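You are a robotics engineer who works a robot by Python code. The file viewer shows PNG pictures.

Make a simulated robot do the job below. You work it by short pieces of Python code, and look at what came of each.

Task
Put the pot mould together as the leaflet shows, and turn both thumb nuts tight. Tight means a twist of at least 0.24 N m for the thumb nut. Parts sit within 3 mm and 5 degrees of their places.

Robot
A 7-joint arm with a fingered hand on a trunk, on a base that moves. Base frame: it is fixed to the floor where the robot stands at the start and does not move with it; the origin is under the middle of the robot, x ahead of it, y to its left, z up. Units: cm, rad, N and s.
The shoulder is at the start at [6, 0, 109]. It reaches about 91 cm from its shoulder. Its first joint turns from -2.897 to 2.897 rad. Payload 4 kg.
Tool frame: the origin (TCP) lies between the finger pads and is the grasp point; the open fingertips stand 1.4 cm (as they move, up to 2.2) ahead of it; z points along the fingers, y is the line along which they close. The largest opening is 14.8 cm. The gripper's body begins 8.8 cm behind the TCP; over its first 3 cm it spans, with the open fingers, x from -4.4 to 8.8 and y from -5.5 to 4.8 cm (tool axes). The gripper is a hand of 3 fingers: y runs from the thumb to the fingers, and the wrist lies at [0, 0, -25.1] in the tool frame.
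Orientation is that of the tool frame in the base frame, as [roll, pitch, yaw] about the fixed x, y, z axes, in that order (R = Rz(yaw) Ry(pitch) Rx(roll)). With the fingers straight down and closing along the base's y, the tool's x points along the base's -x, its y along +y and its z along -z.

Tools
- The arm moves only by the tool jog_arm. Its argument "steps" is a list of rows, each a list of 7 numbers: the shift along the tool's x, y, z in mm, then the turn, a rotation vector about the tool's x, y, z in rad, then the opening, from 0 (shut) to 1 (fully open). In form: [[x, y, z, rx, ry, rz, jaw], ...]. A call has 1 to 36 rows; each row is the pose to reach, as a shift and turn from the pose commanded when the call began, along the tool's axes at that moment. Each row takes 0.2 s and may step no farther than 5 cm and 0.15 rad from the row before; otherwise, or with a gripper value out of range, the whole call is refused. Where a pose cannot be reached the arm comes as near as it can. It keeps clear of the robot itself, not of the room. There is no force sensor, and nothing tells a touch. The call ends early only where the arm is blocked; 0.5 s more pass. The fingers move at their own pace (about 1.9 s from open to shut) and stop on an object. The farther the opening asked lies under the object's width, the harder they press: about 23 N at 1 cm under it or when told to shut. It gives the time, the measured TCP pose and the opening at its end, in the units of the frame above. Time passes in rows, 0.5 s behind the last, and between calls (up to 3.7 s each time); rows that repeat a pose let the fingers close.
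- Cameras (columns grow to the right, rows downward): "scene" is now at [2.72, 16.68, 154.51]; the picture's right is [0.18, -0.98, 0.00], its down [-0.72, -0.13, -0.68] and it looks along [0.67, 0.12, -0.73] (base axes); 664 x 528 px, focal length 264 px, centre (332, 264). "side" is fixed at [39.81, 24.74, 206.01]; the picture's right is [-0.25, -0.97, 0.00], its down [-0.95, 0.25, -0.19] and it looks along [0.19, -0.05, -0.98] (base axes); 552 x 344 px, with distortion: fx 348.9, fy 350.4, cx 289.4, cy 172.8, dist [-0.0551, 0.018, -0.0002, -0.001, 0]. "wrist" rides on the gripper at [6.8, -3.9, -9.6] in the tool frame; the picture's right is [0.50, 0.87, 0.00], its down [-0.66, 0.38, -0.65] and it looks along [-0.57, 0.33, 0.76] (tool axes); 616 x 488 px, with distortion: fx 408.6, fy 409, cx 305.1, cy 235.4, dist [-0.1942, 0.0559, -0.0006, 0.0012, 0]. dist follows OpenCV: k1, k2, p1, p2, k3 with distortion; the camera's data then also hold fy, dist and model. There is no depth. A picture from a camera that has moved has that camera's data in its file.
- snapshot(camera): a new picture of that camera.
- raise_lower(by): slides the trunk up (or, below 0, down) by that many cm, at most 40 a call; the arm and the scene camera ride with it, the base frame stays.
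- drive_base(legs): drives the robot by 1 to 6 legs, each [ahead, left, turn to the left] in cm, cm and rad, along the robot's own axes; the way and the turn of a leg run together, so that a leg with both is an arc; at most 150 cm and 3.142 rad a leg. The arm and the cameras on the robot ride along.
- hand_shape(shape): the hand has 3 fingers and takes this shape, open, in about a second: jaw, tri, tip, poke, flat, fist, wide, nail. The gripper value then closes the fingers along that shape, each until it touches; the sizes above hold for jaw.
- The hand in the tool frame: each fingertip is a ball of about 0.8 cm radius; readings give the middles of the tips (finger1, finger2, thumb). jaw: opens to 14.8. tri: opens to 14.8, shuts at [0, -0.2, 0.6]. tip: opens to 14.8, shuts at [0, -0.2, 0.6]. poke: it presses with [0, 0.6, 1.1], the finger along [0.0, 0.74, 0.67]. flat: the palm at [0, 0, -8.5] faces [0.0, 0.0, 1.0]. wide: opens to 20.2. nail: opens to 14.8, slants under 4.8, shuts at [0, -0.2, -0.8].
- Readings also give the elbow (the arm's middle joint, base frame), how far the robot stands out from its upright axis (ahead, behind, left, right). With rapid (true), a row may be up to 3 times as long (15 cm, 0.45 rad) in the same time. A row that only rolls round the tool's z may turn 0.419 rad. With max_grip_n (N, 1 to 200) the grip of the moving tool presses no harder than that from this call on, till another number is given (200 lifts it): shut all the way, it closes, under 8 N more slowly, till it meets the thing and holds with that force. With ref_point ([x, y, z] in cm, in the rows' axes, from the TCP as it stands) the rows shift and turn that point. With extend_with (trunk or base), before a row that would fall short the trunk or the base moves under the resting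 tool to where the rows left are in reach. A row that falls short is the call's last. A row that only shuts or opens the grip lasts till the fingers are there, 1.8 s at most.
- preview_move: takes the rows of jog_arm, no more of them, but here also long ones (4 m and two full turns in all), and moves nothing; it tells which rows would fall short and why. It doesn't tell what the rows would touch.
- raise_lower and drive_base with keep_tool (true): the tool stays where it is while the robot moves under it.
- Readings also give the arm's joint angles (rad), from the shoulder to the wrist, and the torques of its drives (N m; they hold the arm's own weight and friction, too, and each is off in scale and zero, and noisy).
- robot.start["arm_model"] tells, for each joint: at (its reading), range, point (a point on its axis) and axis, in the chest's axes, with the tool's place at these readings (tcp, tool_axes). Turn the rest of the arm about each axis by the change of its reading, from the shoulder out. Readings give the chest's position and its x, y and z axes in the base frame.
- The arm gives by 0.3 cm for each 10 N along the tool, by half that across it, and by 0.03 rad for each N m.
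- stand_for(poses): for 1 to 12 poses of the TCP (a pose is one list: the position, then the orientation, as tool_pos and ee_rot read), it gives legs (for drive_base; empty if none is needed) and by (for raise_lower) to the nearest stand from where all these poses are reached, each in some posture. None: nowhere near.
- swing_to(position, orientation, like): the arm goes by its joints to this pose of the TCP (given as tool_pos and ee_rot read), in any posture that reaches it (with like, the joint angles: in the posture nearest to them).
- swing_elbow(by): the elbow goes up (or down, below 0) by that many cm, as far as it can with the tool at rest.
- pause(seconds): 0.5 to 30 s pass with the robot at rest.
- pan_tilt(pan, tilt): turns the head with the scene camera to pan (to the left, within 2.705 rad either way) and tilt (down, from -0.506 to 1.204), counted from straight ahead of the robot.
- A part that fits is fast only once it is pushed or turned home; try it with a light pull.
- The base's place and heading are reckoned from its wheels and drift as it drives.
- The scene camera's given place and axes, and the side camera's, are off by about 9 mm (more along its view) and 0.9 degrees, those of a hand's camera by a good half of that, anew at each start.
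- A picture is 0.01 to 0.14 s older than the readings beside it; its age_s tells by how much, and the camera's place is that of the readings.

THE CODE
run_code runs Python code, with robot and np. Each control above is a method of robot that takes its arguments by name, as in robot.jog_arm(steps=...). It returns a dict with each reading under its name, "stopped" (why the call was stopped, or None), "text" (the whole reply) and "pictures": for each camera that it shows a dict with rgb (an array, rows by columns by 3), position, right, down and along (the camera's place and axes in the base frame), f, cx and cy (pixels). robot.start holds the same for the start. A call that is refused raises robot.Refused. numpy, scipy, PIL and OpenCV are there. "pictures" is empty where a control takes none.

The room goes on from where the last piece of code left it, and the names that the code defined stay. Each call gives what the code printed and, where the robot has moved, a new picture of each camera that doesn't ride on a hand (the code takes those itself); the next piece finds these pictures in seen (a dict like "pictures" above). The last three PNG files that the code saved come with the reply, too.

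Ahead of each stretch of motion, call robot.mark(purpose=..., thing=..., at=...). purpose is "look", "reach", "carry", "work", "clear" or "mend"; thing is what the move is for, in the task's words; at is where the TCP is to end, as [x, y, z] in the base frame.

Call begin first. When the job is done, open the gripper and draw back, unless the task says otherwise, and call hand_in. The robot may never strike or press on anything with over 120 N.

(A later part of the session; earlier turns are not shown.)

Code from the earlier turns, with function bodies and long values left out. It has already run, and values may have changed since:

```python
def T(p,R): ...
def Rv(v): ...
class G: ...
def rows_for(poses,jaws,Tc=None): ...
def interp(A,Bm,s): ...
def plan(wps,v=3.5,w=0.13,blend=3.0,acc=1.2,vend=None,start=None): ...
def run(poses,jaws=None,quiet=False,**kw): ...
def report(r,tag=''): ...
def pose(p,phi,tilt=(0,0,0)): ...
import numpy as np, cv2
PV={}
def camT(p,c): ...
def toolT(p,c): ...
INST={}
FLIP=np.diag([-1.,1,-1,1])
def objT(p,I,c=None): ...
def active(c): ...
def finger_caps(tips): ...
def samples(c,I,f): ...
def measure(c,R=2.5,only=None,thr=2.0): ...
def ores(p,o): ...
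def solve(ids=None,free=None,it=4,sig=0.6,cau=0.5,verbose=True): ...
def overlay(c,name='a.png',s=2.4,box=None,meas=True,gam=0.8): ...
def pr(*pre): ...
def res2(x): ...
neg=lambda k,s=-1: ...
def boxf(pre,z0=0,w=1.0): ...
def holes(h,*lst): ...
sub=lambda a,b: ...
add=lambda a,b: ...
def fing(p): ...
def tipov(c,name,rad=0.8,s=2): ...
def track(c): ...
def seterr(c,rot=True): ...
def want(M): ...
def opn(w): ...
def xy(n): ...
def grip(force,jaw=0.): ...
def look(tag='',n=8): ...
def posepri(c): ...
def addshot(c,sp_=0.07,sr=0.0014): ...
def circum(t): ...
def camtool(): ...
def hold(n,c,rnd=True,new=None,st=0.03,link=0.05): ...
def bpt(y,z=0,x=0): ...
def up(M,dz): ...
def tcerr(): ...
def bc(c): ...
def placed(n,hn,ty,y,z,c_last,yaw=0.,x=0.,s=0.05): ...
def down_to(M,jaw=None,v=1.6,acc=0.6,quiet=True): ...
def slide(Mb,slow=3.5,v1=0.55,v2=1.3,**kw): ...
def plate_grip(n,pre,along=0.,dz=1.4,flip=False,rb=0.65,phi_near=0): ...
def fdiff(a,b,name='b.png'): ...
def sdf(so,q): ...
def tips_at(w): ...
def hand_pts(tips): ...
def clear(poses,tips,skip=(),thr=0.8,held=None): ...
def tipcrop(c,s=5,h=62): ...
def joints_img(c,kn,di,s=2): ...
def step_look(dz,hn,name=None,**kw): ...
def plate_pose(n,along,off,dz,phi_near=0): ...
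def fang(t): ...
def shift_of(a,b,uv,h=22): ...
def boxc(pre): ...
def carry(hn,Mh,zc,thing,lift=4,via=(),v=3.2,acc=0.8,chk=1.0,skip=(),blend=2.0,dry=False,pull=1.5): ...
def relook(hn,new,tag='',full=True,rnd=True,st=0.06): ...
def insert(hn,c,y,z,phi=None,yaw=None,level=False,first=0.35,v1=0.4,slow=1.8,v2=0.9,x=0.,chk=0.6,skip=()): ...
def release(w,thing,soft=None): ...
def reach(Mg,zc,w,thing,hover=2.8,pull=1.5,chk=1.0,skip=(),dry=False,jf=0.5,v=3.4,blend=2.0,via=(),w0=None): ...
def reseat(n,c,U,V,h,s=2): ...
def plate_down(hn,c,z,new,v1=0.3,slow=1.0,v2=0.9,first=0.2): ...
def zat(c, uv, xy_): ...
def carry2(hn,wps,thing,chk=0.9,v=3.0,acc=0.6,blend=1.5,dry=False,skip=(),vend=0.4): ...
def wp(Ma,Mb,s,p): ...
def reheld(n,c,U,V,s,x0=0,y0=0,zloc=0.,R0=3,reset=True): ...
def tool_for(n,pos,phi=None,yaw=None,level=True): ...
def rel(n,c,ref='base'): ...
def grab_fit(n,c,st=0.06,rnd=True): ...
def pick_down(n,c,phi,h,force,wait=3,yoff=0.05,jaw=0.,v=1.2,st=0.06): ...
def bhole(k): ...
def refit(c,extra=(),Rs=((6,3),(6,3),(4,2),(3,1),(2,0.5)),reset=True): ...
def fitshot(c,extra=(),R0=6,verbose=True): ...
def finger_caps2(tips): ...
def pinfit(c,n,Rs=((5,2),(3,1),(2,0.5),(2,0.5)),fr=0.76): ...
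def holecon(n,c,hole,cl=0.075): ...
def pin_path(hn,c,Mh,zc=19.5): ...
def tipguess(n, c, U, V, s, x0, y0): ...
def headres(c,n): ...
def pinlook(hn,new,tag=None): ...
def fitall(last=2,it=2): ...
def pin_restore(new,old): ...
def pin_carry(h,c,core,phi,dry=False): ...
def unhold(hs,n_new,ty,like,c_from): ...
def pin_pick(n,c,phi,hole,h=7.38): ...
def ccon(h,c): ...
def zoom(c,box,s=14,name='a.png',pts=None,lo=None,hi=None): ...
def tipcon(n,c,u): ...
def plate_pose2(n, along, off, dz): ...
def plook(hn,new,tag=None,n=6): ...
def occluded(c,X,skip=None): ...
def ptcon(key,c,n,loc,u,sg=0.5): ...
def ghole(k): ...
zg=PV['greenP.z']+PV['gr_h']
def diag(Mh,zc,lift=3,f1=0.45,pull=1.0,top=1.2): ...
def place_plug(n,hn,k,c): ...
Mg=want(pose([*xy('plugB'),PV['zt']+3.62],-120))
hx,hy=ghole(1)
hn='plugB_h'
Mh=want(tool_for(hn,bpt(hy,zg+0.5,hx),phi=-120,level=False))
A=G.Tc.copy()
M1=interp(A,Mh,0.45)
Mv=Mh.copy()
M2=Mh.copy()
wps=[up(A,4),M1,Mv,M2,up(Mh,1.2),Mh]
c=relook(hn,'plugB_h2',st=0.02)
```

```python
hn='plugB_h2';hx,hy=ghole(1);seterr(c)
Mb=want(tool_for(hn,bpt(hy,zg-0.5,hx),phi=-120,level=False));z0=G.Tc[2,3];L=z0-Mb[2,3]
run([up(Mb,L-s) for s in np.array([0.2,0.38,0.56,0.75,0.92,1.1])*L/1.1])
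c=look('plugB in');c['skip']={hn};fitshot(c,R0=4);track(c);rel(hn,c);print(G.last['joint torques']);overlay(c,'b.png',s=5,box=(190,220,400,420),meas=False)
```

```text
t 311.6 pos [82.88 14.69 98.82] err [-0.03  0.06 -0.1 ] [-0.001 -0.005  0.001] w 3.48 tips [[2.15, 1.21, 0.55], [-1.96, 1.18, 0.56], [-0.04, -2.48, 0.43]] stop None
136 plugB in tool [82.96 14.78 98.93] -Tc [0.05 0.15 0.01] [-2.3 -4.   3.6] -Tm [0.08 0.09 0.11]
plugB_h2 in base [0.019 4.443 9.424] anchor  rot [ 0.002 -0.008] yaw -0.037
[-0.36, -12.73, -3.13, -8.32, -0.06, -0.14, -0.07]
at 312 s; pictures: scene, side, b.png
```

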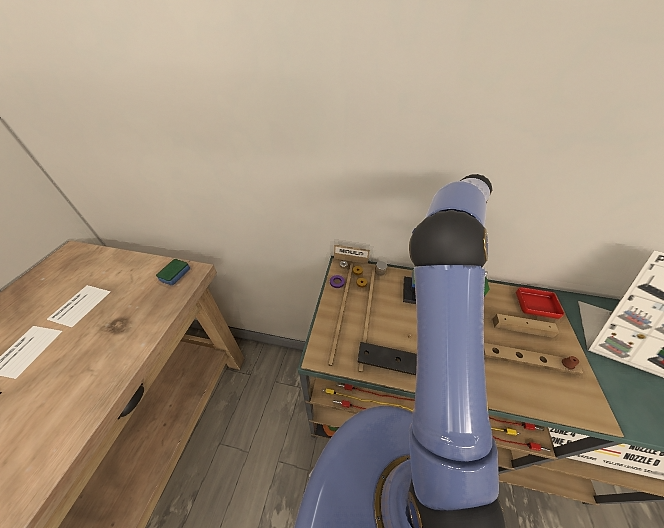

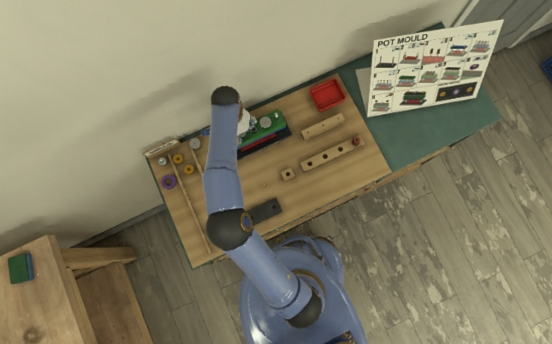

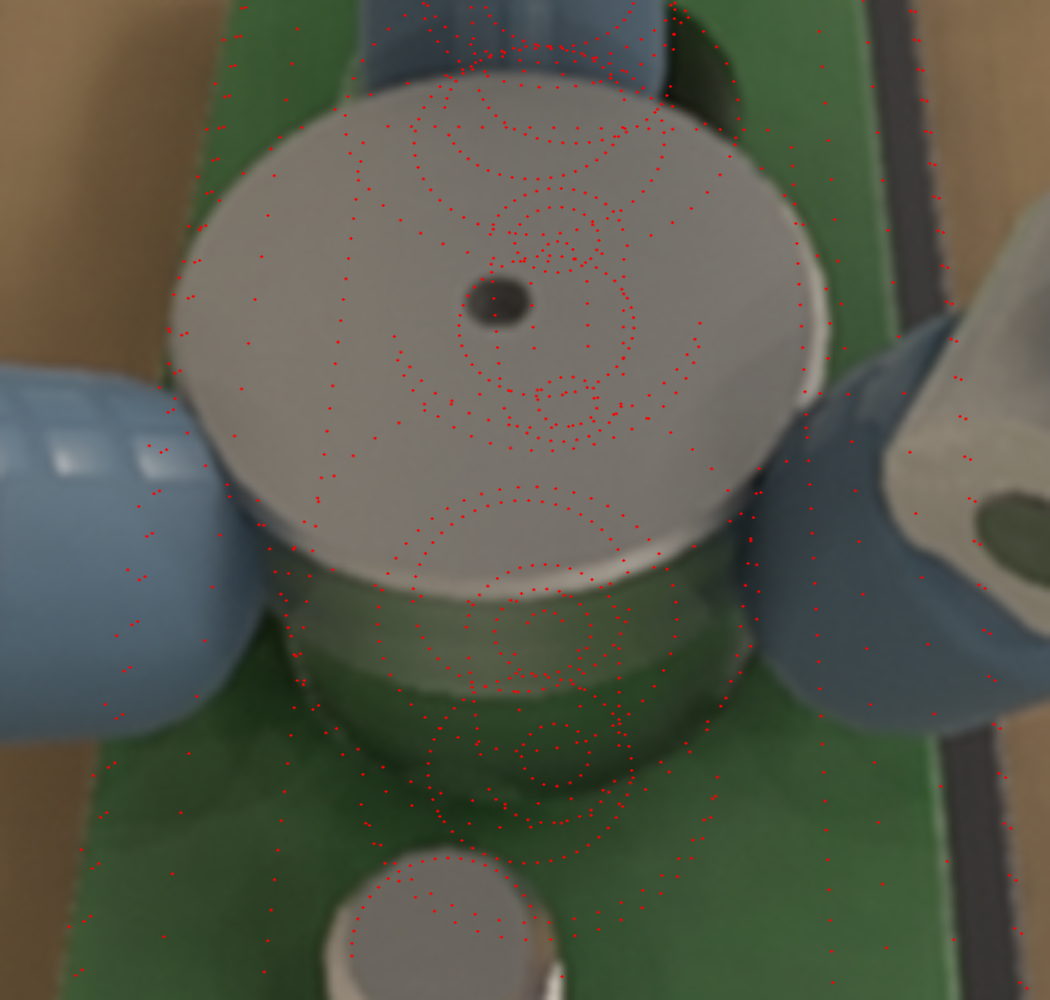

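```python
M=G.Tc.copy();M[0,3]-=0.03
run([up(M,-0.35),up(M,-0.75),up(M,-1.1),up(M,-1.38)]);print(G.last['joint torques'])
release(5.0,'plug')
c=place_plug('plugL',hn,1,c)
def lean(M,ang,az=180):
    # lean the hand's top by ang toward azimuth az (deg), about the TCP
    a=np.radians(az);return T(M[:3,3],Rv(np.array([-np.sin(a),np.cos(a),0])*ang)@M[:3,:3])
tcerr();Mg=want(lean(pose([*xy('plugA'),PV['zt']+3.62],-90),0.11));Mg[0,3]-=0.055;print(Mg,G.wall)
reach(Mg,PV['zt']+17,5.0,'plug',hover=3.0,jf=0,chk=1.6,dry=True,pull=2.5)
```

```text
t 312.9 pos [82.98 14.57 97.53] err [ 0.1  -0.06 -0.01] [-0.001 -0.005  0.001] w 3.45 tips [[2.12, 1.09, 0.64], [-1.96, 1.18, 0.56], [-0.04, -2.48, 0.43]] stop None
[-0.06, -12.66, -3.0, -8.44, 0.0, -0.19, -0.09]
plugL. x=0.029(8) y=4.416(19) z=7.494(29) a=-0.000(5)
top 11.162856396193087
137 plugL released tool [83.05 14.76 97.58] -Tc [0.17 0.13 0.04] [-2.9 -3.5  3.3] -Tm [0.05 0.18 0.03]
[[-0.     0.994  0.11  89.528]
 [ 1.     0.    -0.    30.424]
 [-0.     0.11  -0.994 89.581]
 [ 0.     0.     0.     1.   ]] 94.7
clear {'f1tip-greenP': '0.17@0%', 'f1tip-plugL': '0.38@0%', 'f1tip-plugL1': '0.70@0%', 'f1-greenP': '0.77@0%', 'f1-plugL': '0.60@0%', 'f1-plugL1': '0.90@0%', 'f2tip-coreM': '0.56@0%', 'f2tip-pinM': '0.23@0%', 'f2tip-greenP': '0.17@0%', 'f2tip-plugL': '0.81@0%', 'f2tip-plugL1': '1.13@0%', 'f2-coreM': '1.14@0%', 'f2-pinM': '0.78@0%', 'f2-greenP': '0.75@0%', 'f2-plugL': '1.01@0%', 'f2-plugL1': '1.32@0%', 'thtip-greenP': '0.20@0%', 'thtip-plugL': '0.62@0%', 'thtip-plugL1': '0.93@0%', 'th-greenP': '0.82@0%', 'th-plugL': '0.83@0%', 'th-plugL1': '1.13@0%'}
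clear {'f1tip-plugA': '0.52@96%', 'f1tip-plugA1': '0.83@96%', 'f1tip-greenP': '0.92@0%', 'f1tip-plugL': '0.49@0%', 'f1tip-plugL1': '0.79@0%', 'f1-plugA': '0.62@98%', 'f1-plugA1': '0.94@98%', 'f1-greenP': '1.52@0%', 'f1-plugL': '0.99@0%', 'f1-plugL1': '1.24@0%', 'f1-sign': '0.44@98%', 'f2tip-plugA': '0.65@96%', 'f2tip-plugA1': '0.96@96%', 'f2tip-coreM': '1.31@0%', 'f2tip-pinM': '0.97@0%', 'f2tip-greenP': '0.92@0%', 'f2tip-plugL': '0.89@0%', 'f2tip-plugL1': '1.20@0%', 'f2-plugA': '0.75@98%', 'f2-plugA1': '1.07@98%', 'f2-pinM': '1.54@0%', 'f2-greenP': '1.50@0%', 'f2-plugL': '1.33@0%', 'thtip-plugA': '0.60@95%', 'thtip-plugA1': '0.92@95%', 'thtip-greenP': '0.94@0%', 'thtip-plugL': '0.72@0%', 'thtip-plugL1': '1.02@0%', 'th-plugA': '0.81@98%', 'th-plugA1': '1.13@98%', 'th-greenP': '1.56@0%', 'th-plugL': '1.18@0%', 'th-plugL1': '1.44@0%', 'body-wall': '1.49@86%'}
at 314 s; pictures: scene, side, a.png
```

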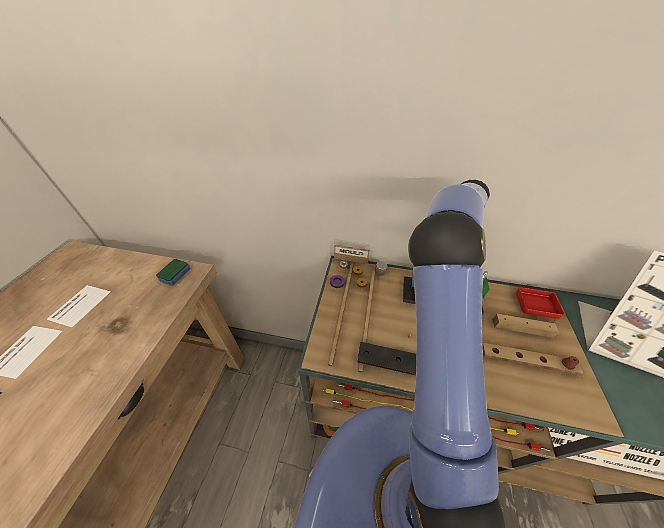

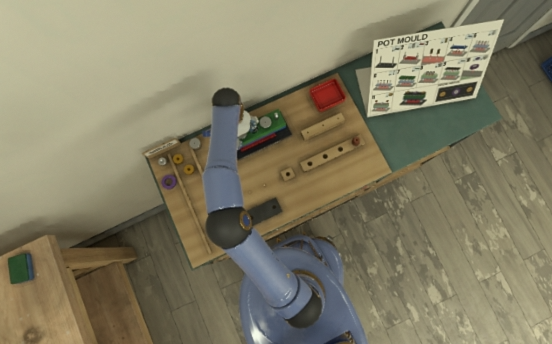

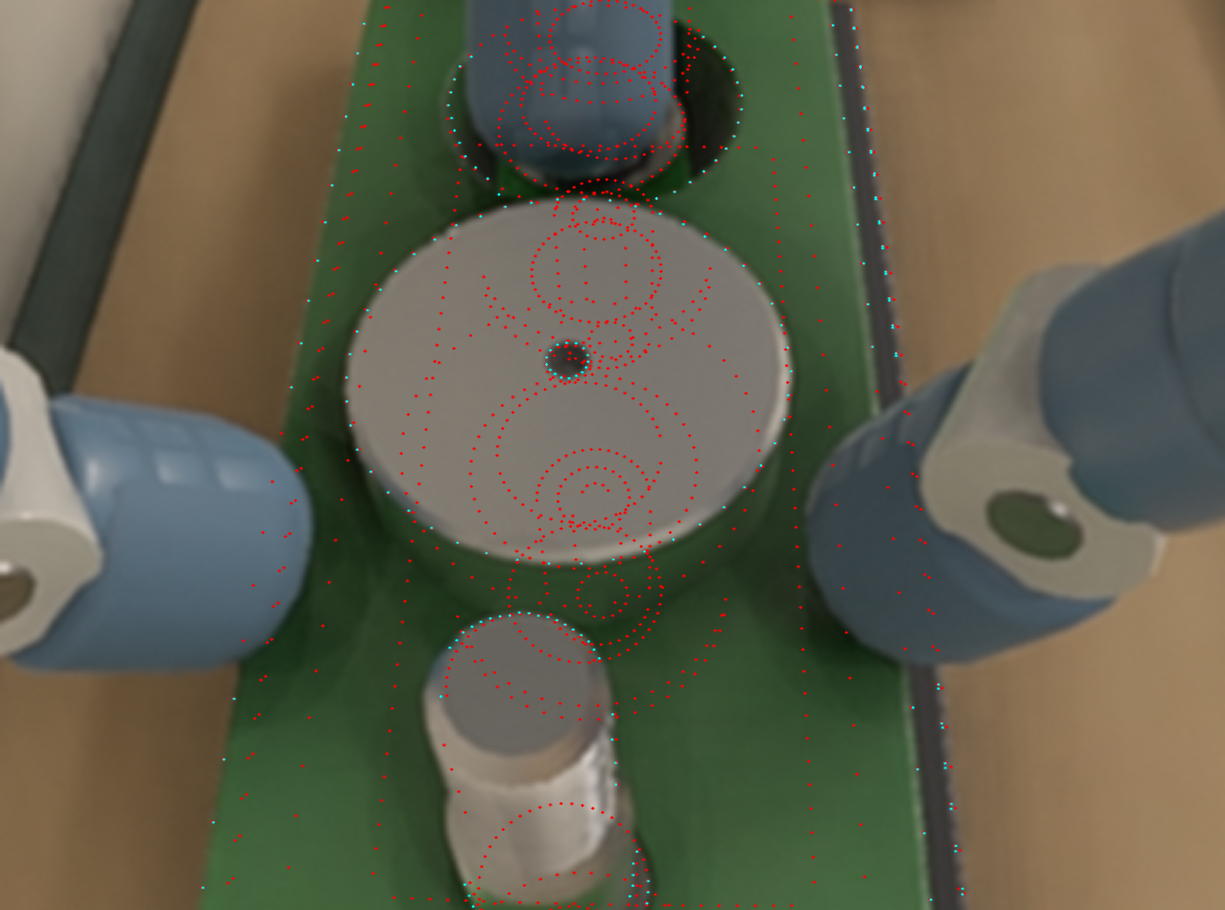

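```python
Mg=want(lean(pose([*xy('plugA'),PV['zt']+3.62],-78),0.11));Mg[0,3]-=0.055
clear([up(Mg,8),Mg],tips_at(4.9),thr=2.0,skip=('plugA',))
c87=G.shots[87];overlay(c87,'a.png',s=6,box=(0,260,130,420),meas=False)
print(robot.preview_move(steps=rows_for([up(Mg,3),Mg],[G.jaw]*2))['text'][:600])
```

```text
clear {'f1-sign': '1.33@94%', 'f2-wall': '0.74@0%', 'thtip-table': '1.84@94%', 'body-wall': '1.51@0%'}
every row is in reach
fingertips at the last pose, as now bent (base frame): [[81.9, 51.4, 89.1], [84.1, 46.3, 89.2], [78.5, 46.9, 88.7]]
at 314 s; pictures: scene, side, a.png
```

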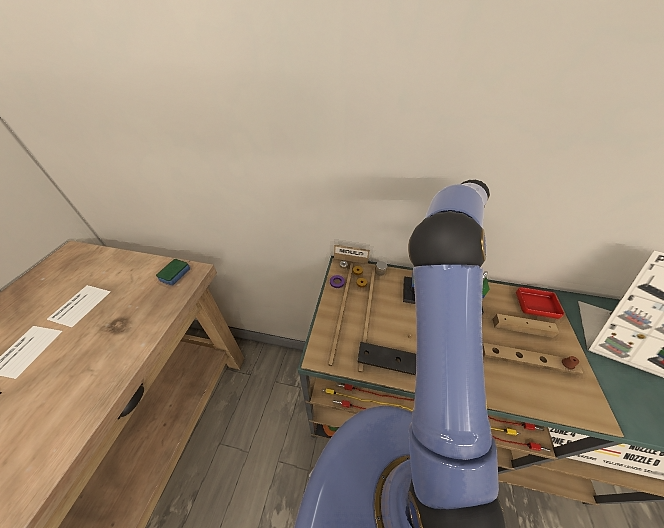

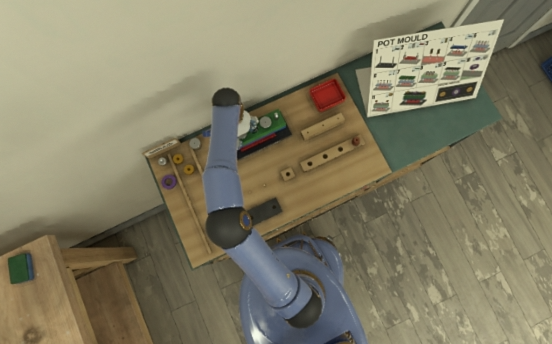

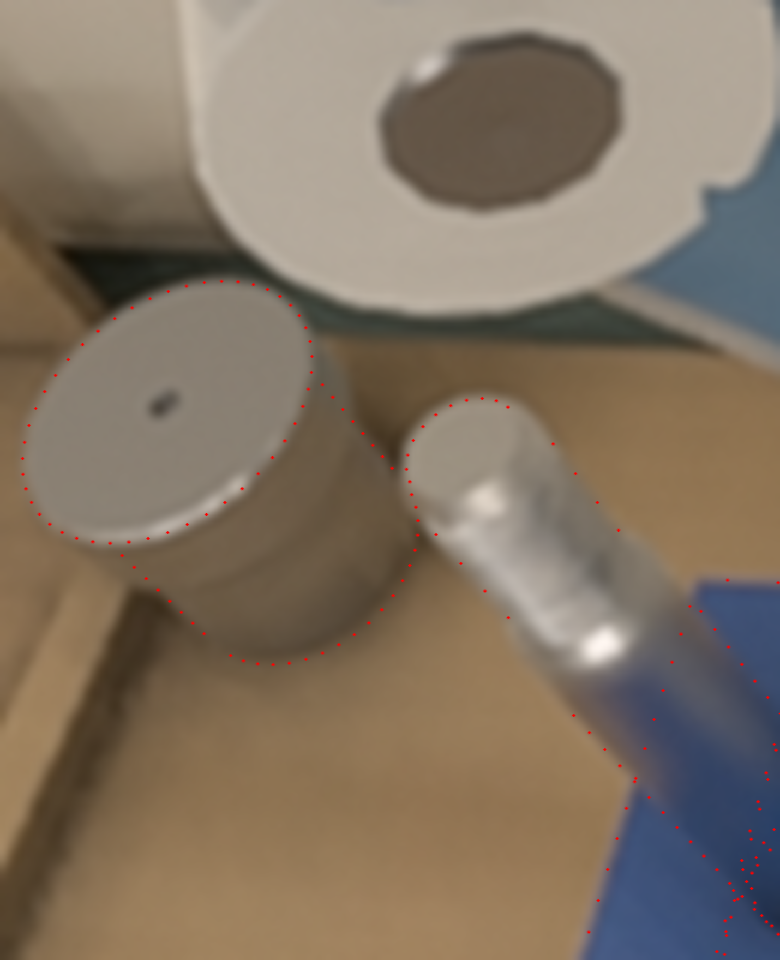

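```python
Mg=want(lean(pose([*xy('plugA'),PV['zt']+3.62],-82),0.11));Mg[0,3]-=0.055
reach(Mg,PV['zt']+17,4.9,'plug',hover=3.0,jf=1.5,chk=0.1,pull=2.5)
c=look('plugA hover');fitshot(c,['plugA']);fitall(1,2);pr('plugA.');track(c);overlay(c,'a.png',s=2.0,meas=True)
clear([toolT(PV,c),up(toolT(PV,c),-3)],G.last['fingertips'],thr=1.5,skip=('plugA',))
```

```text
clear {}
clear {}
 t 317.3 pos [89.64 30.44 92.58] err [ 0.11  0.02 -0.  ] [-0.    -0.004 -0.001] w 4.98 tips [[2.82, 1.54, 0.63], [-2.89, 1.52, 0.62], [-0.03, -3.34, 0.49]] stop None
fit n 42114 median 0.24 px >1px 0.08
plugA. x=89.624(14) y=30.493(12) a=-0.012(67)
138 plugA hover tool [89.67 30.56 92.59] -Tc [0.14 0.13 0.01] [-0.9 -3.3  1. ] -Tm [0.03 0.12 0.01]
clear {'f1-sign': '1.00@86%', 'f2-wall': '1.09@0%', 'body-wall': '1.38@0%'}
at 317 s; pictures: scene, side, a.png
```

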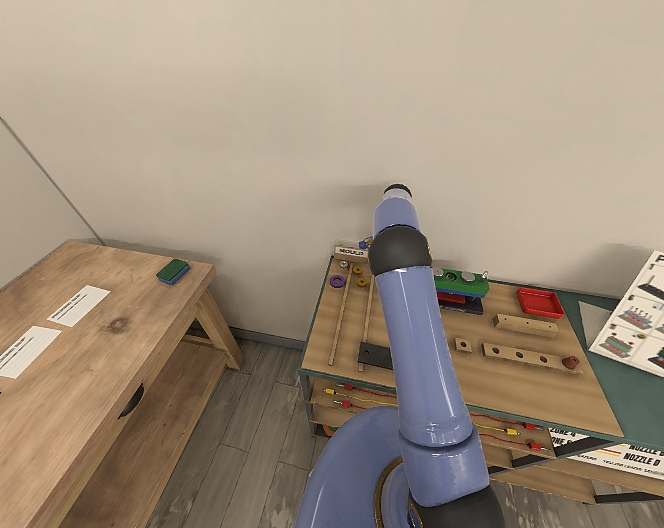

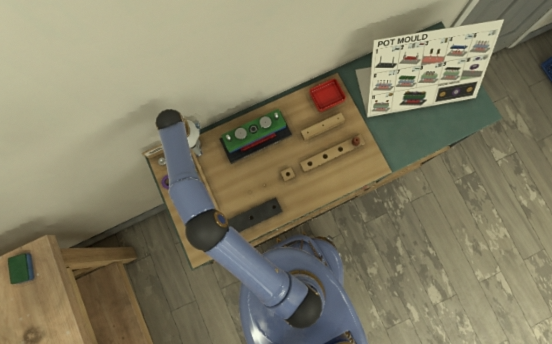

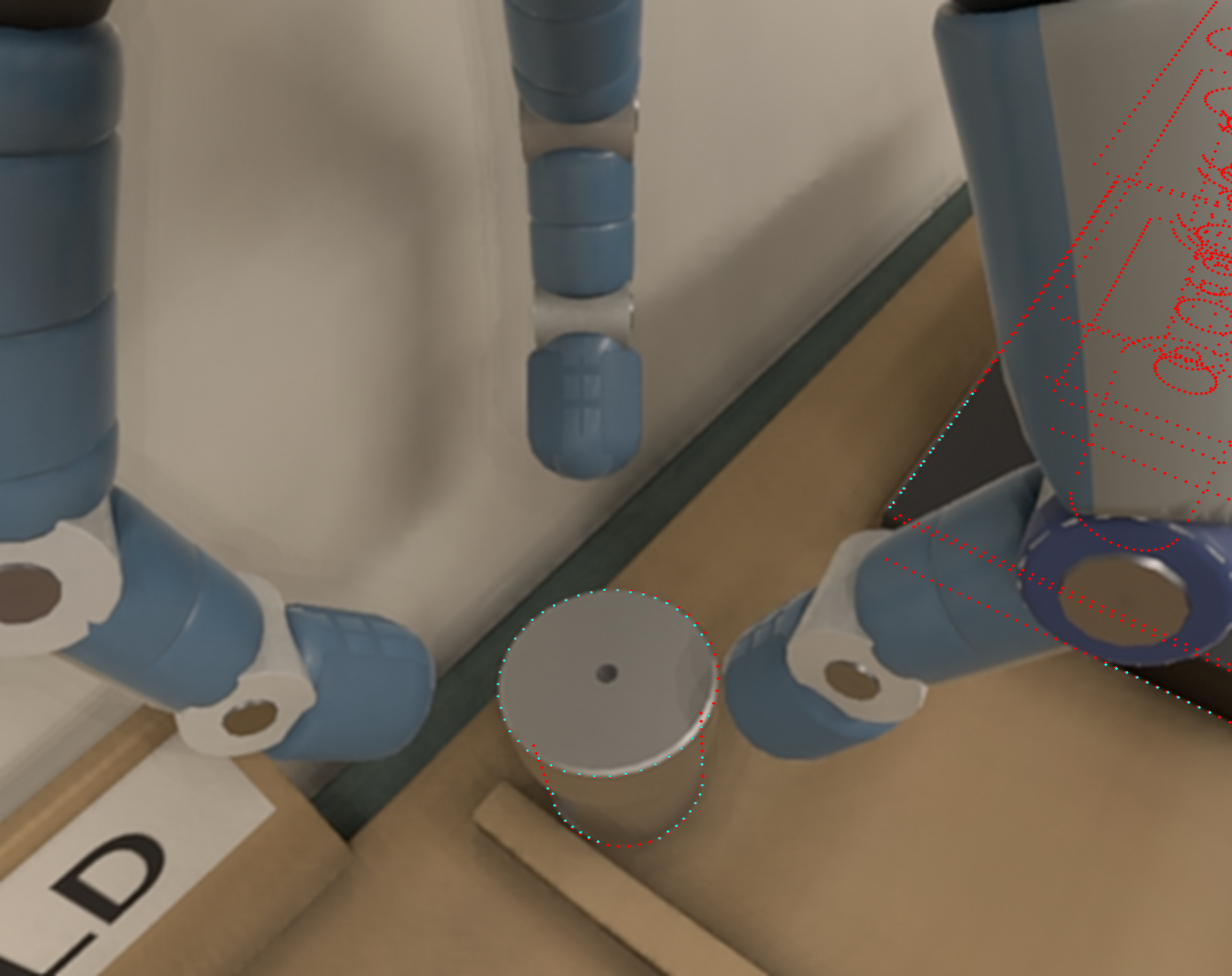

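```python
def pick_at(n,c,M,force,wait=5,jaw=0.,v=1.2,st=0.03,rnd=True):
    seterr(c,False);Mg=want(M)
    ps,_=plan([Mg],v=v,acc=0.5,vend=0.35)
    run(ps+[Mg]*(1+wait),[G.jaw]*len(ps)+[jaw]*(1+wait),max_grip_n=force)
    c=look(n+' grip');grab_fit(n,c,st,rnd=rnd);track(c);return c
M=lean(pose([*xy('plugA'),PV['zt']+3.53],-82),0.11);M[0,3]-=0.06
c=pick_at('plugA',c,M,14);overlay(c,'a.png',s=3.5,box=(150,200,450,440),meas=True);rel('plugA_h',c);print(G.last['joint torques'])
```

```text
t 320.8 pos [89.62 30.54 89.45] err [ 0.2   0.18 -0.07] [-0.    -0.004 -0.001] w 3.59 tips [[2.11, 1.24, 0.48], [-2.13, 1.2, 0.61], [-0.05, -2.5, 0.48]] stop None
plugA_h. x=-0.081(36) y=-0.280(46) z=-3.485(36) a=1.419(100) tx=-0.090(10) ty=0.021(7)
139 plugA grip tool [89.55 30.5  89.49] -Tc [ 0.13  0.14 -0.03] [-2.2 -3.5  0.2] -Tm [-0.07 -0.03  0.04]
plugA_h in base [ 6.458 20.21  -0.001] anchor  rot [ 0.006 -0.022] yaw 0.0026
[-0.28, -14.39, -2.46, -8.15, -0.07, -0.16, -0.08]
at 321 s; pictures: scene, side, a.png
```

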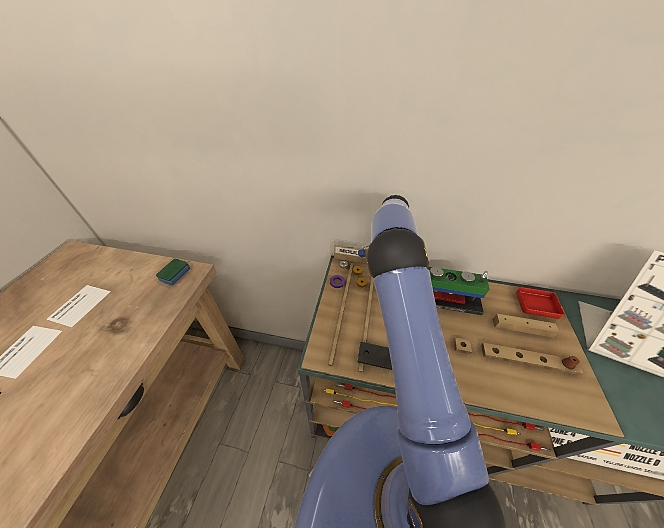

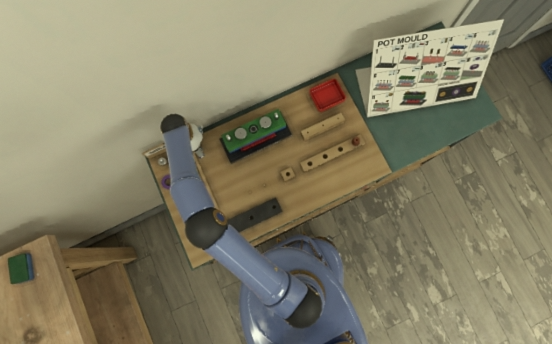

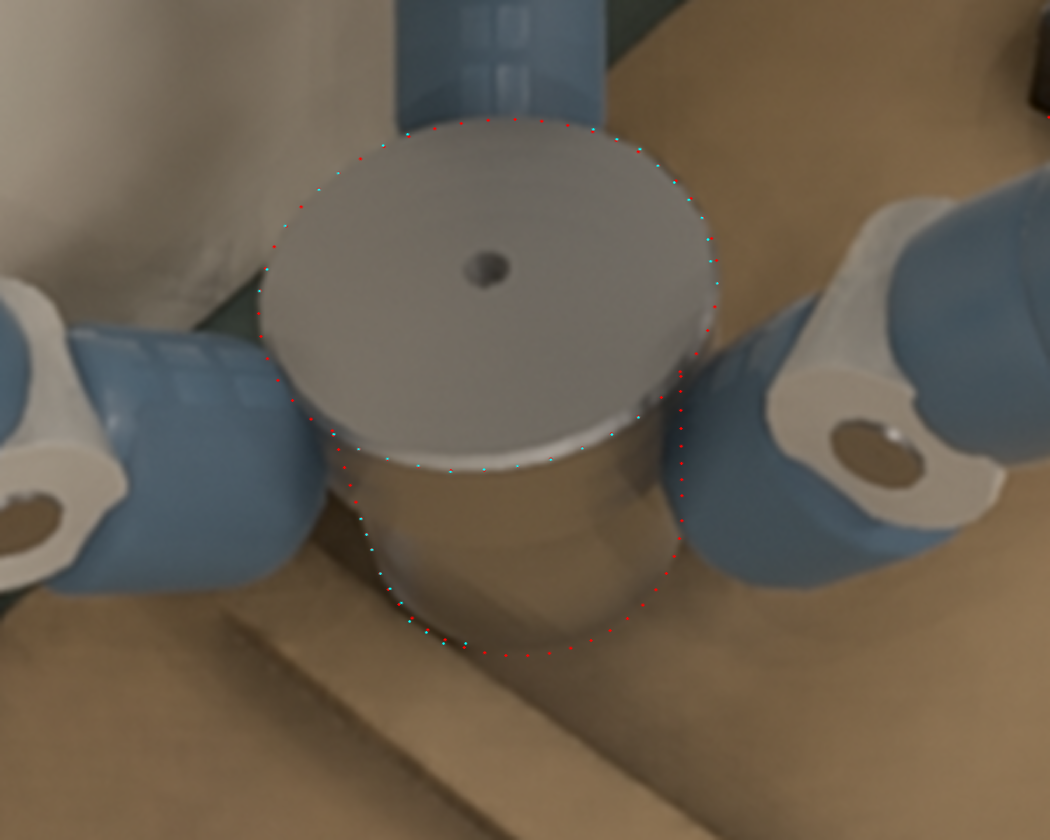

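```python
hn='plugA_h';hx,hy=ghole(0);tcerr();G.e=G.e+[0.05,0.06,-0.02]
PV[hn+'.tx']=-0.10
Mh=want(tool_for(hn,bpt(hy,zg+0.5,hx),phi=-90,level=True))
A=G.Tc.copy();M0=up(A,6);M0[0,3]-=0.6;M1=interp(A,Mh,0.25);M1[2,3]=PV['zt']+19.3;M2=interp(A,Mh,0.9);M2[:3,:3]=Mh[:3,:3];M2[2,3]=PV['zt']+19.6
wps=[M0,M1,M2,up(Mh,3.0),Mh]
carry2(hn,wps,'plug',chk=1.2,dry=True,acc=0.6)
Mf=tool_for(hn,bpt(hy,8.3,hx),phi=-90,level=True)
for z in(8.0,8.3,8.6):
    Mf=tool_for(hn,bpt(hy,z,hx),phi=-90,level=True);print(z);clear([up(Mf,1),Mf],G.last['fingertips'],thr=0.5);clear([up(Mf,1),Mf],tips_at(4.5),thr=0.5)
```

```text
clear {'HELD-coreM': '0.90@98%', 'HELD-pinM': '0.82@98%', 'HELD-greenP': '0.48@98%', 'HELD-plugR': '0.95@98%', 'HELD-plugL': '1.12@98%'}
8.0
clear {'f1tip-greenP': '0.32@67%', 'f1tip-plugL': '-0.09@67%', 'f1tip-plugL1': '0.23@67%', 'f1-plugL': '-0.19@67%', 'f1-plugL1': '0.03@67%', 'f2tip-greenP': '0.28@67%', 'f2tip-plugR': '-0.07@67%', 'f2tip-plugR1': '0.25@67%', 'f2-plugR': '-0.09@67%', 'f2-plugR1': '0.12@67%', 'thtip-greenP': '-0.00@67%', 'th-greenP': '0.50@67%'}
clear {'f1tip-greenP': '0.22@67%', 'f1tip-plugL': '-0.39@67%', 'f1tip-plugL1': '-0.08@67%', 'f1-plugL': '-0.35@67%', 'f1-plugL1': '-0.18@67%', 'f2tip-greenP': '0.33@67%', 'f2tip-plugR': '-0.31@67%', 'f2tip-plugR1': '0.00@67%', 'f2-plugR': '-0.13@67%', 'f2-plugR1': '0.03@67%', 'thtip-greenP': '-0.13@67%'}
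8.3
clear {'f1tip-plugL': '-0.05@67%', 'f1tip-plugL1': '0.25@67%', 'f1-plugL': '0.07@67%', 'f1-plugL1': '0.24@67%', 'f2tip-plugR': '-0.03@67%', 'f2tip-plugR1': '0.28@67%', 'f2-plugR': '0.17@67%', 'f2-plugR1': '0.34@67%', 'thtip-greenP': '0.30@67%'}
clear {'f1tip-plugL': '-0.37@67%', 'f1tip-plugL1': '-0.06@67%', 'f1-plugL': '-0.06@67%', 'f1-plugL1': '0.06@67%', 'f2tip-plugR': '-0.23@67%', 'f2tip-plugR1': '0.06@67%', 'f2-plugR': '0.15@67%', 'f2-plugR1': '0.28@67%', 'thtip-greenP': '0.16@67%'}
8.6
clear {'f1tip-plugL': '0.08@67%', 'f1tip-plugL1': '0.36@67%', 'f1-plugL': '0.35@67%', 'f1-plugL1': '0.49@67%', 'f2tip-plugR': '0.11@67%', 'f2tip-plugR1': '0.38@67%', 'f2-plugR': '0.44@67%'}
clear {'f1tip-plugL': '-0.21@67%', 'f1tip-plugL1': '0.04@67%', 'f1-plugL': '0.23@67%', 'f1-plugL1': '0.33@67%', 'f2tip-plugR': '-0.03@67%', 'f2tip-plugR1': '0.20@67%', 'f2-plugR': '0.44@67%', 'thtip-greenP': '0.45@67%'}
at 321 s; pictures: none, as the robot has not moved
```

```python
carry2(hn,wps,'plug',chk=0.3,acc=0.6)
c=relook(hn,'plugA_h2',st=0.03);print(ghole(0));overlay(c,'a.png',s=2.0,meas=True);overlay(c,'b.png',s=5,box=(190,220,400,420),meas=True)
```

```text
clear {}
 t 324.8 pos [82.77 10.31 99.8 ] err [ 0.04  0.08 -0.14] [ 0.002  0.005 -0.001] w 3.48 tips [[2.01, 1.13, 0.52], [-2.12, 1.1, 0.6], [-0.05, -2.5, 0.48]] stop None
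fit n 42438 median 0.24 px >1px 0.08
140 plugA_h2 tool [82.77 10.36 99.97] -Tc [0.04 0.12 0.03] [ 1.1  4.7 -0.6] -Tm [0.   0.04 0.17]
plugA_h2. x=-0.049(29) y=-0.264(32) z=-3.499(47) a=1.419(100) tx=-0.084(8) ty=0.017(7)
plugA_h2 in base [-0.076 -0.085 10.466] anchor  rot [-0.003 -0.011] yaw -0.1383
[-0.037 -0.046]
at 325 s; pictures: scene, side, a.png, b.png
```

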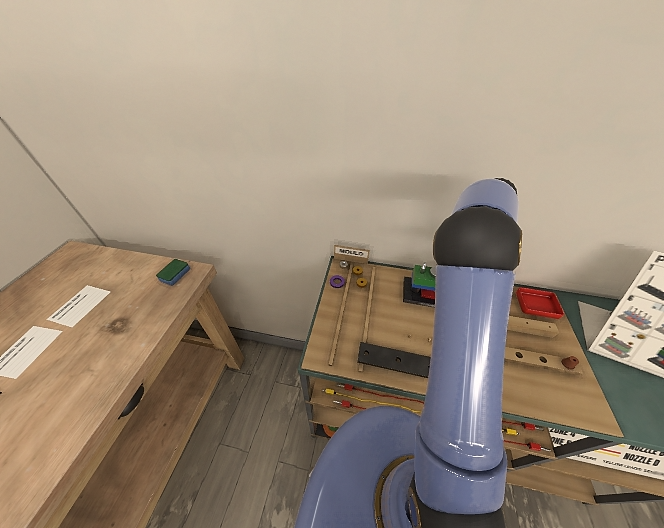

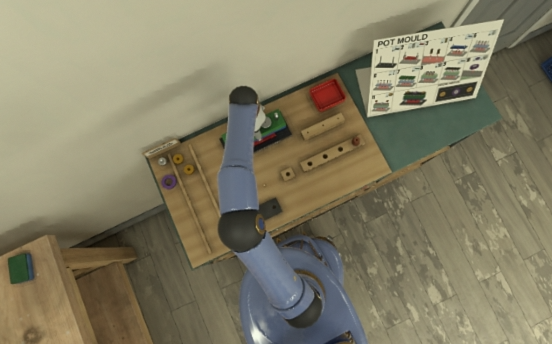

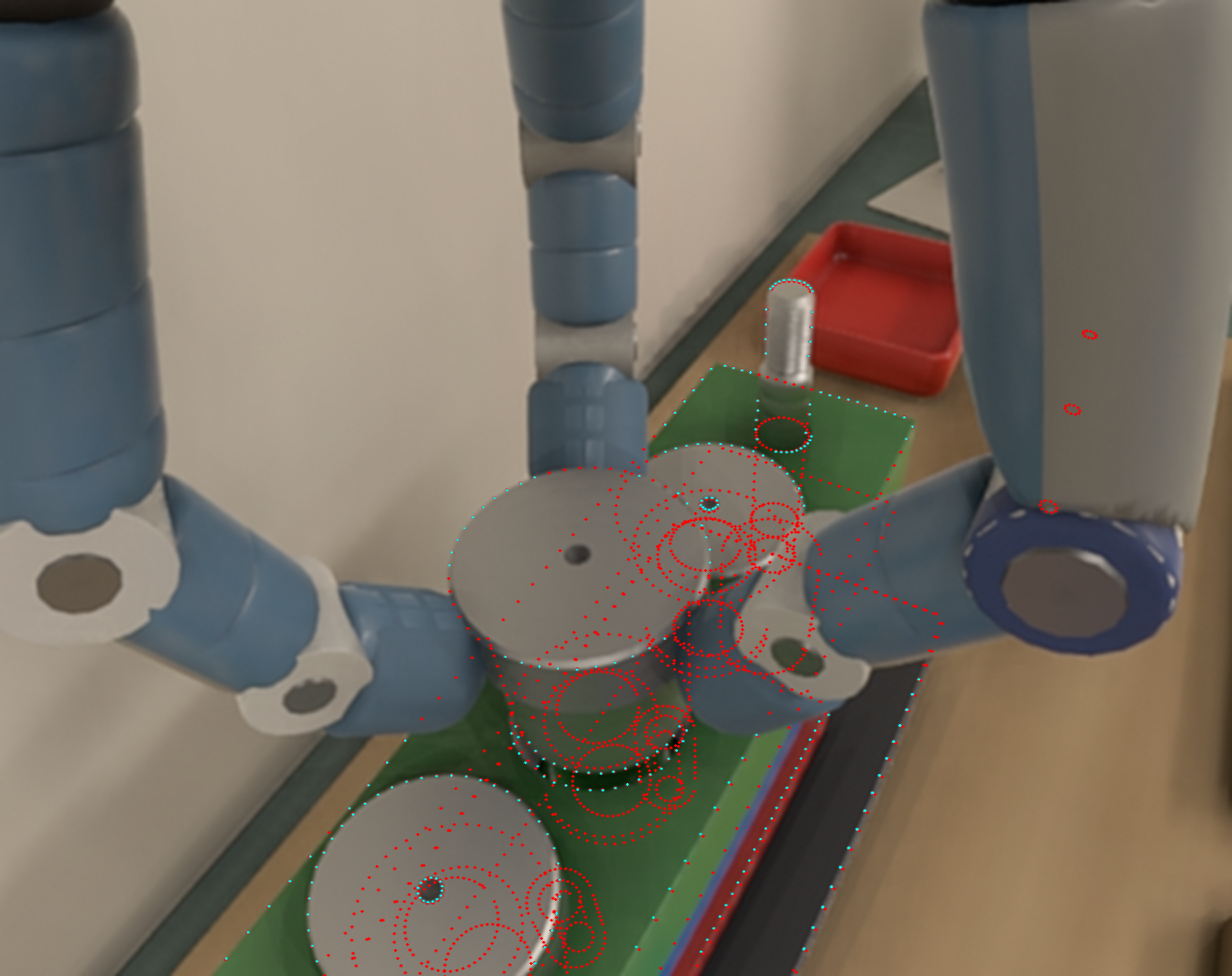

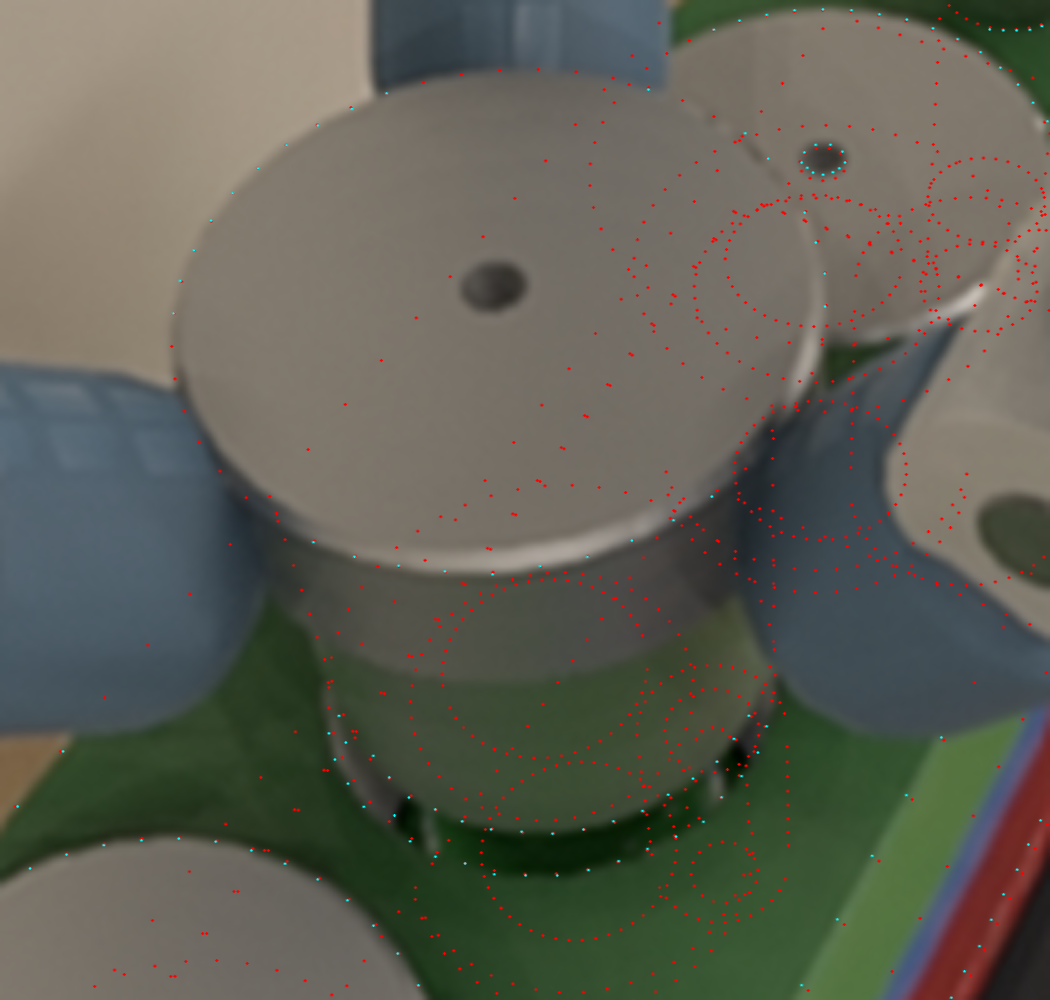

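```python
hn='plugA_h2';hx,hy=ghole(0);seterr(c)
Mb=want(tool_for(hn,bpt(hy,8.68,hx),phi=-90,level=True));Mb[:3,:3]=G.Tc[:3,:3];H=FLIP@objT(PV,INST[hn])
Mact=toolT(PV,c);Mb[:3,3]=G.Tc[:3,3]+(bpt(hy,8.68,hx)-(Mact@H)[:3,3]);L=G.Tc[2,3]-Mb[2,3];print(Mb[:3,3]-G.Tc[:3,3])
run([up(Mb,L-s) for s in np.array([0.2,0.38,0.56,0.75,1.0,1.3,1.6,1.8])*L/1.8])
c=look('plugA in');c['skip']={hn};fitshot(c,R0=4);track(c);rel(hn,c);print(G.last['joint torques']);overlay(c,'b.png',s=5,box=(190,220,400,420),meas=False)
```

```text
[ 0.04   0.038 -1.786]
 t 326.8 pos [82.76 10.34 98.11] err [-0.    0.07 -0.05] [ 0.003  0.003 -0.001] w 3.48 tips [[2.01, 1.13, 0.52], [-1.98, 1.04, 0.65], [-0.05, -2.5, 0.48]] stop None
141 plugA in tool [82.81 10.45 98.17] -Tc [0.04 0.18 0.01] [ 2.1  6.2 -0.5] -Tm [0.04 0.11 0.06]
plugA_h2 in base [-0.045  0.012  8.663] anchor  rot [-0.002 -0.01 ] yaw -0.1381
[-0.21, -12.25, -2.68, -8.76, -0.06, -0.3, -0.08]
at 327 s; pictures: scene, side, b.png
```

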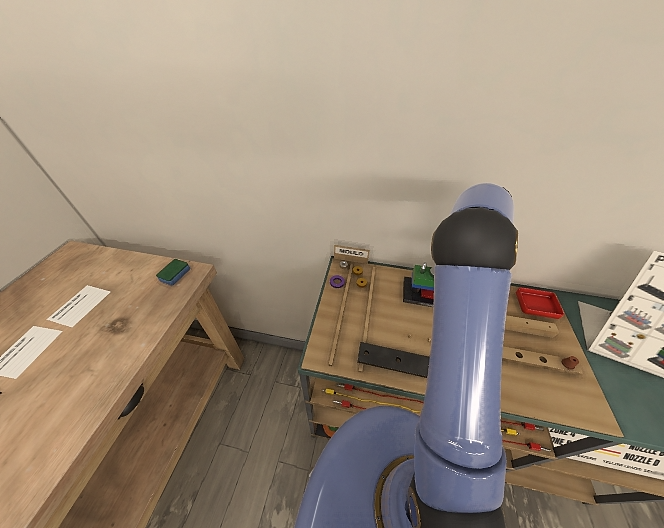

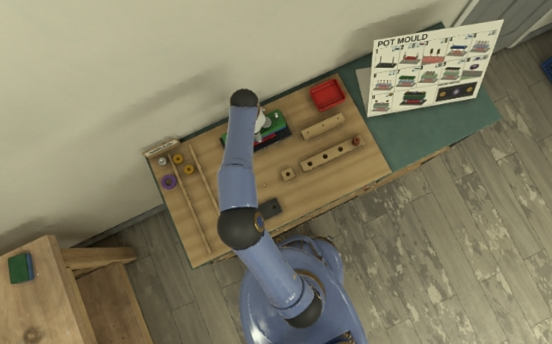

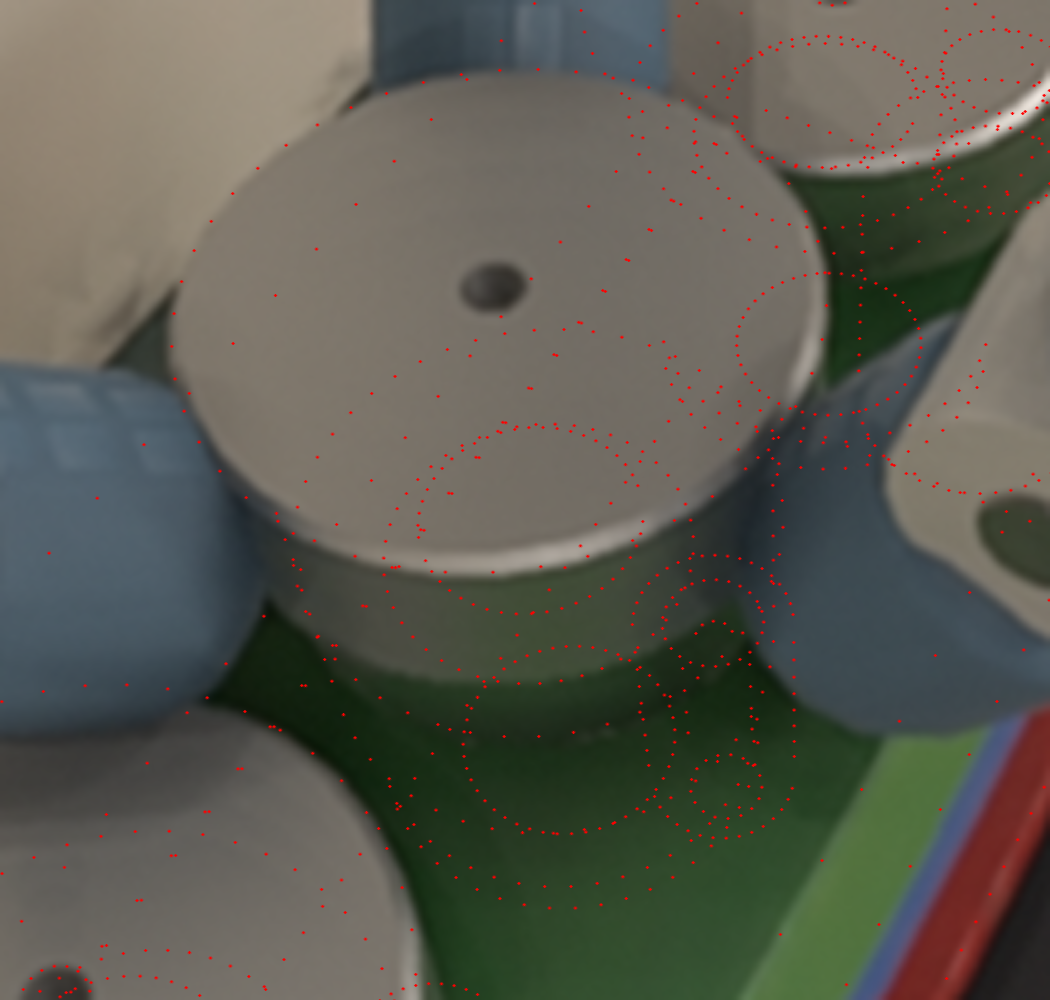

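```python
release(4.4,'plug')
c=place_plug('plugM',hn,0,c);report(G.last);pr('top.','tp_');print(INST['top'])
```

```text
plugM. x=0.015(16) y=0.007(19) z=7.446(29) a=0.000(5)
top 11.119074418816796
142 plugM released tool [82.85 10.42 98.19] -Tc [0.08 0.15 0.03] [ 2.7  3.8 -1.3] -Tm [0.07 0.12 0.04]
 t 327.9 pos [82.78 10.31 98.15] err [ 0.01  0.04 -0.01] [ 0.003  0.001 -0.001] w 4.37 tips [[2.5, 1.48, 0.53], [-2.65, 1.63, 0.65], [0.0, -2.91, 0.62]] stop None
top. x=57.933(12) y=23.946(12) z=86.482(40) a=-0.016(1) tx=0.041(1) ty=0.000(3)
tp_ L=20.973(15) W=5.573(10) h=0.924(23) r1=0.640(4) r2=0.706(9)
{'name': 'top', 'ty': 'top', 'frm': 0, 'to': 1000000000, 'held': False, 'z': 'top.z', 'tilt': True}
at 328 s; pictures: scene, side, a.png
```

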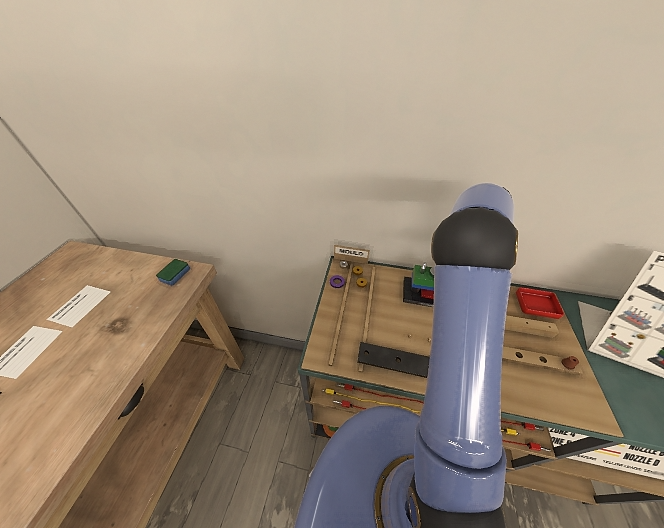

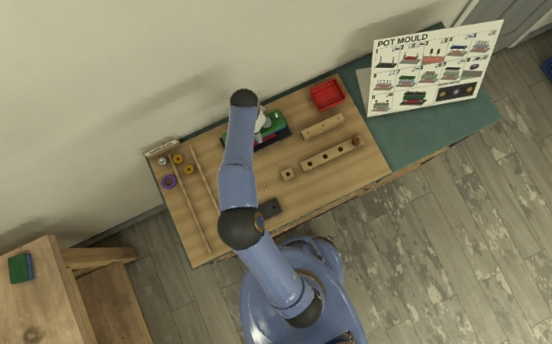

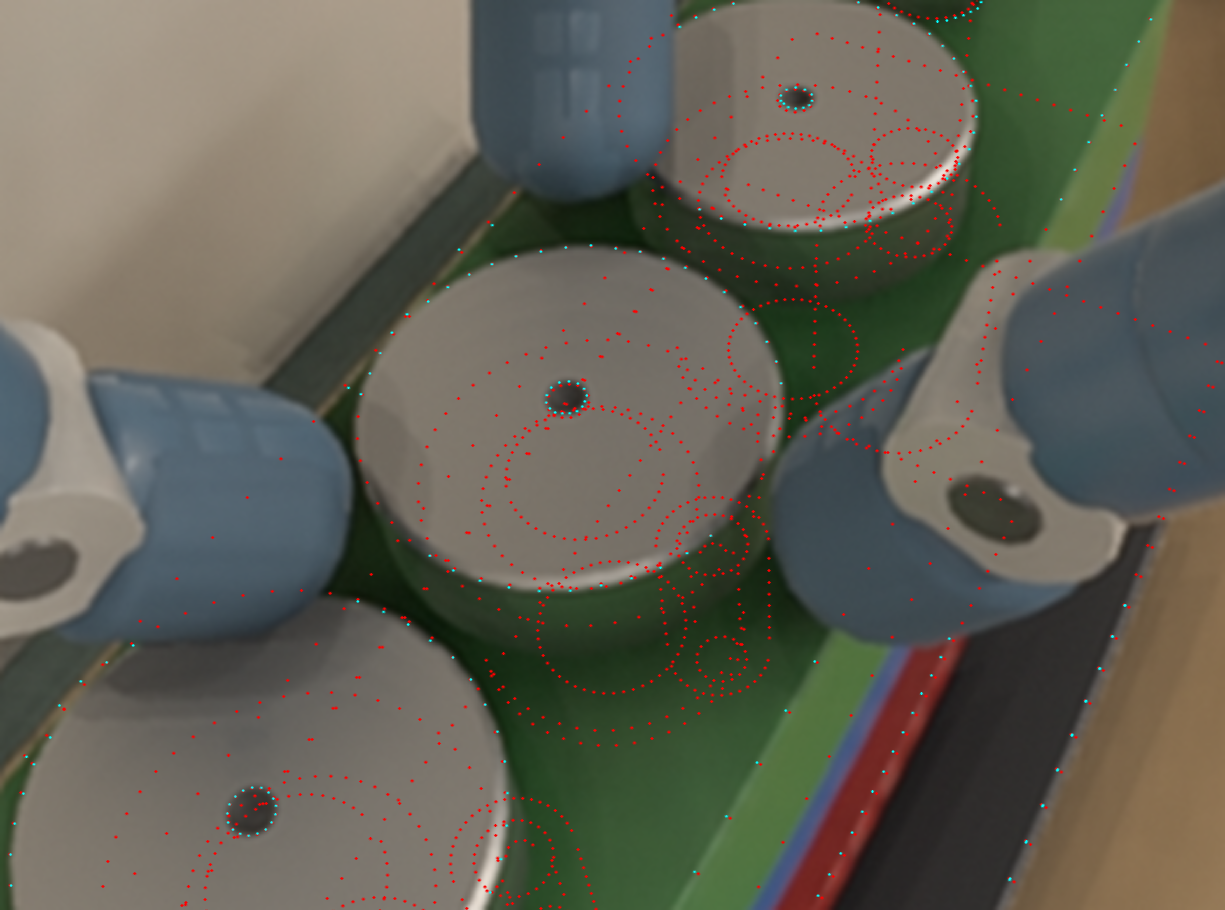

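```python
tcerr();Mg=want(plate_pose('top',0,1.22,1.42,phi_near=-90));print(Mg[:3,3])
reach(Mg,PV['zt']+17,9.3,'top plate',hover=2.6,jf=1.8,chk=0.9,dry=True)
print(robot.preview_move(steps=rows_for([up(Mg,3),Mg],[G.jaw]*2))['text'][:400])
```

```text
[59.117 23.851 87.382]
clear {'f1tip-greenP': '0.88@0%', 'f1tip-plugL': '-0.11@0%', 'f1tip-plugL1': '0.14@0%', 'f1tip-plugM': '0.25@0%', 'f1tip-plugM1': '0.53@0%', 'f1-plugL': '0.32@0%', 'f1-plugL1': '0.42@0%', 'f1-plugM': '0.80@0%', 'f2tip-plugR': '-0.04@0%', 'f2tip-plugR1': '0.17@0%', 'f2tip-plugM': '0.55@0%', 'f2tip-plugM1': '0.84@0%', 'f2-plugR': '0.47@0%', 'f2-plugR1': '0.56@0%', 'thtip-greenP': '0.51@0%', 'thtip-plugM': '0.40@0%', 'thtip-plugM1': '0.72@0%', 'th-plugM': '0.84@0%'}
clear {'f1tip-top': '0.32@97%', 'f1tip-table': '-0.01@98%', 'f1-top': '0.18@98%', 'f1-table': '0.57@98%', 'f2tip-top': '0.32@98%', 'f2tip-table': '-0.01@98%', 'f2-top': '0.23@98%', 'f2-table': '0.57@98%', 'thtip-top': '0.68@98%', 'thtip-table': '-0.01@98%', 'th-top': '0.60@98%', 'th-table': '0.57@98%'}
every row is in reach
fingertips at the last pose, as now bent (base frame): [[54.0, 38.3, 86.9], [55.0, 33.3, 86.8], [50.2, 35.0, 86.8]]
at 328 s; pictures: scene, side
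```

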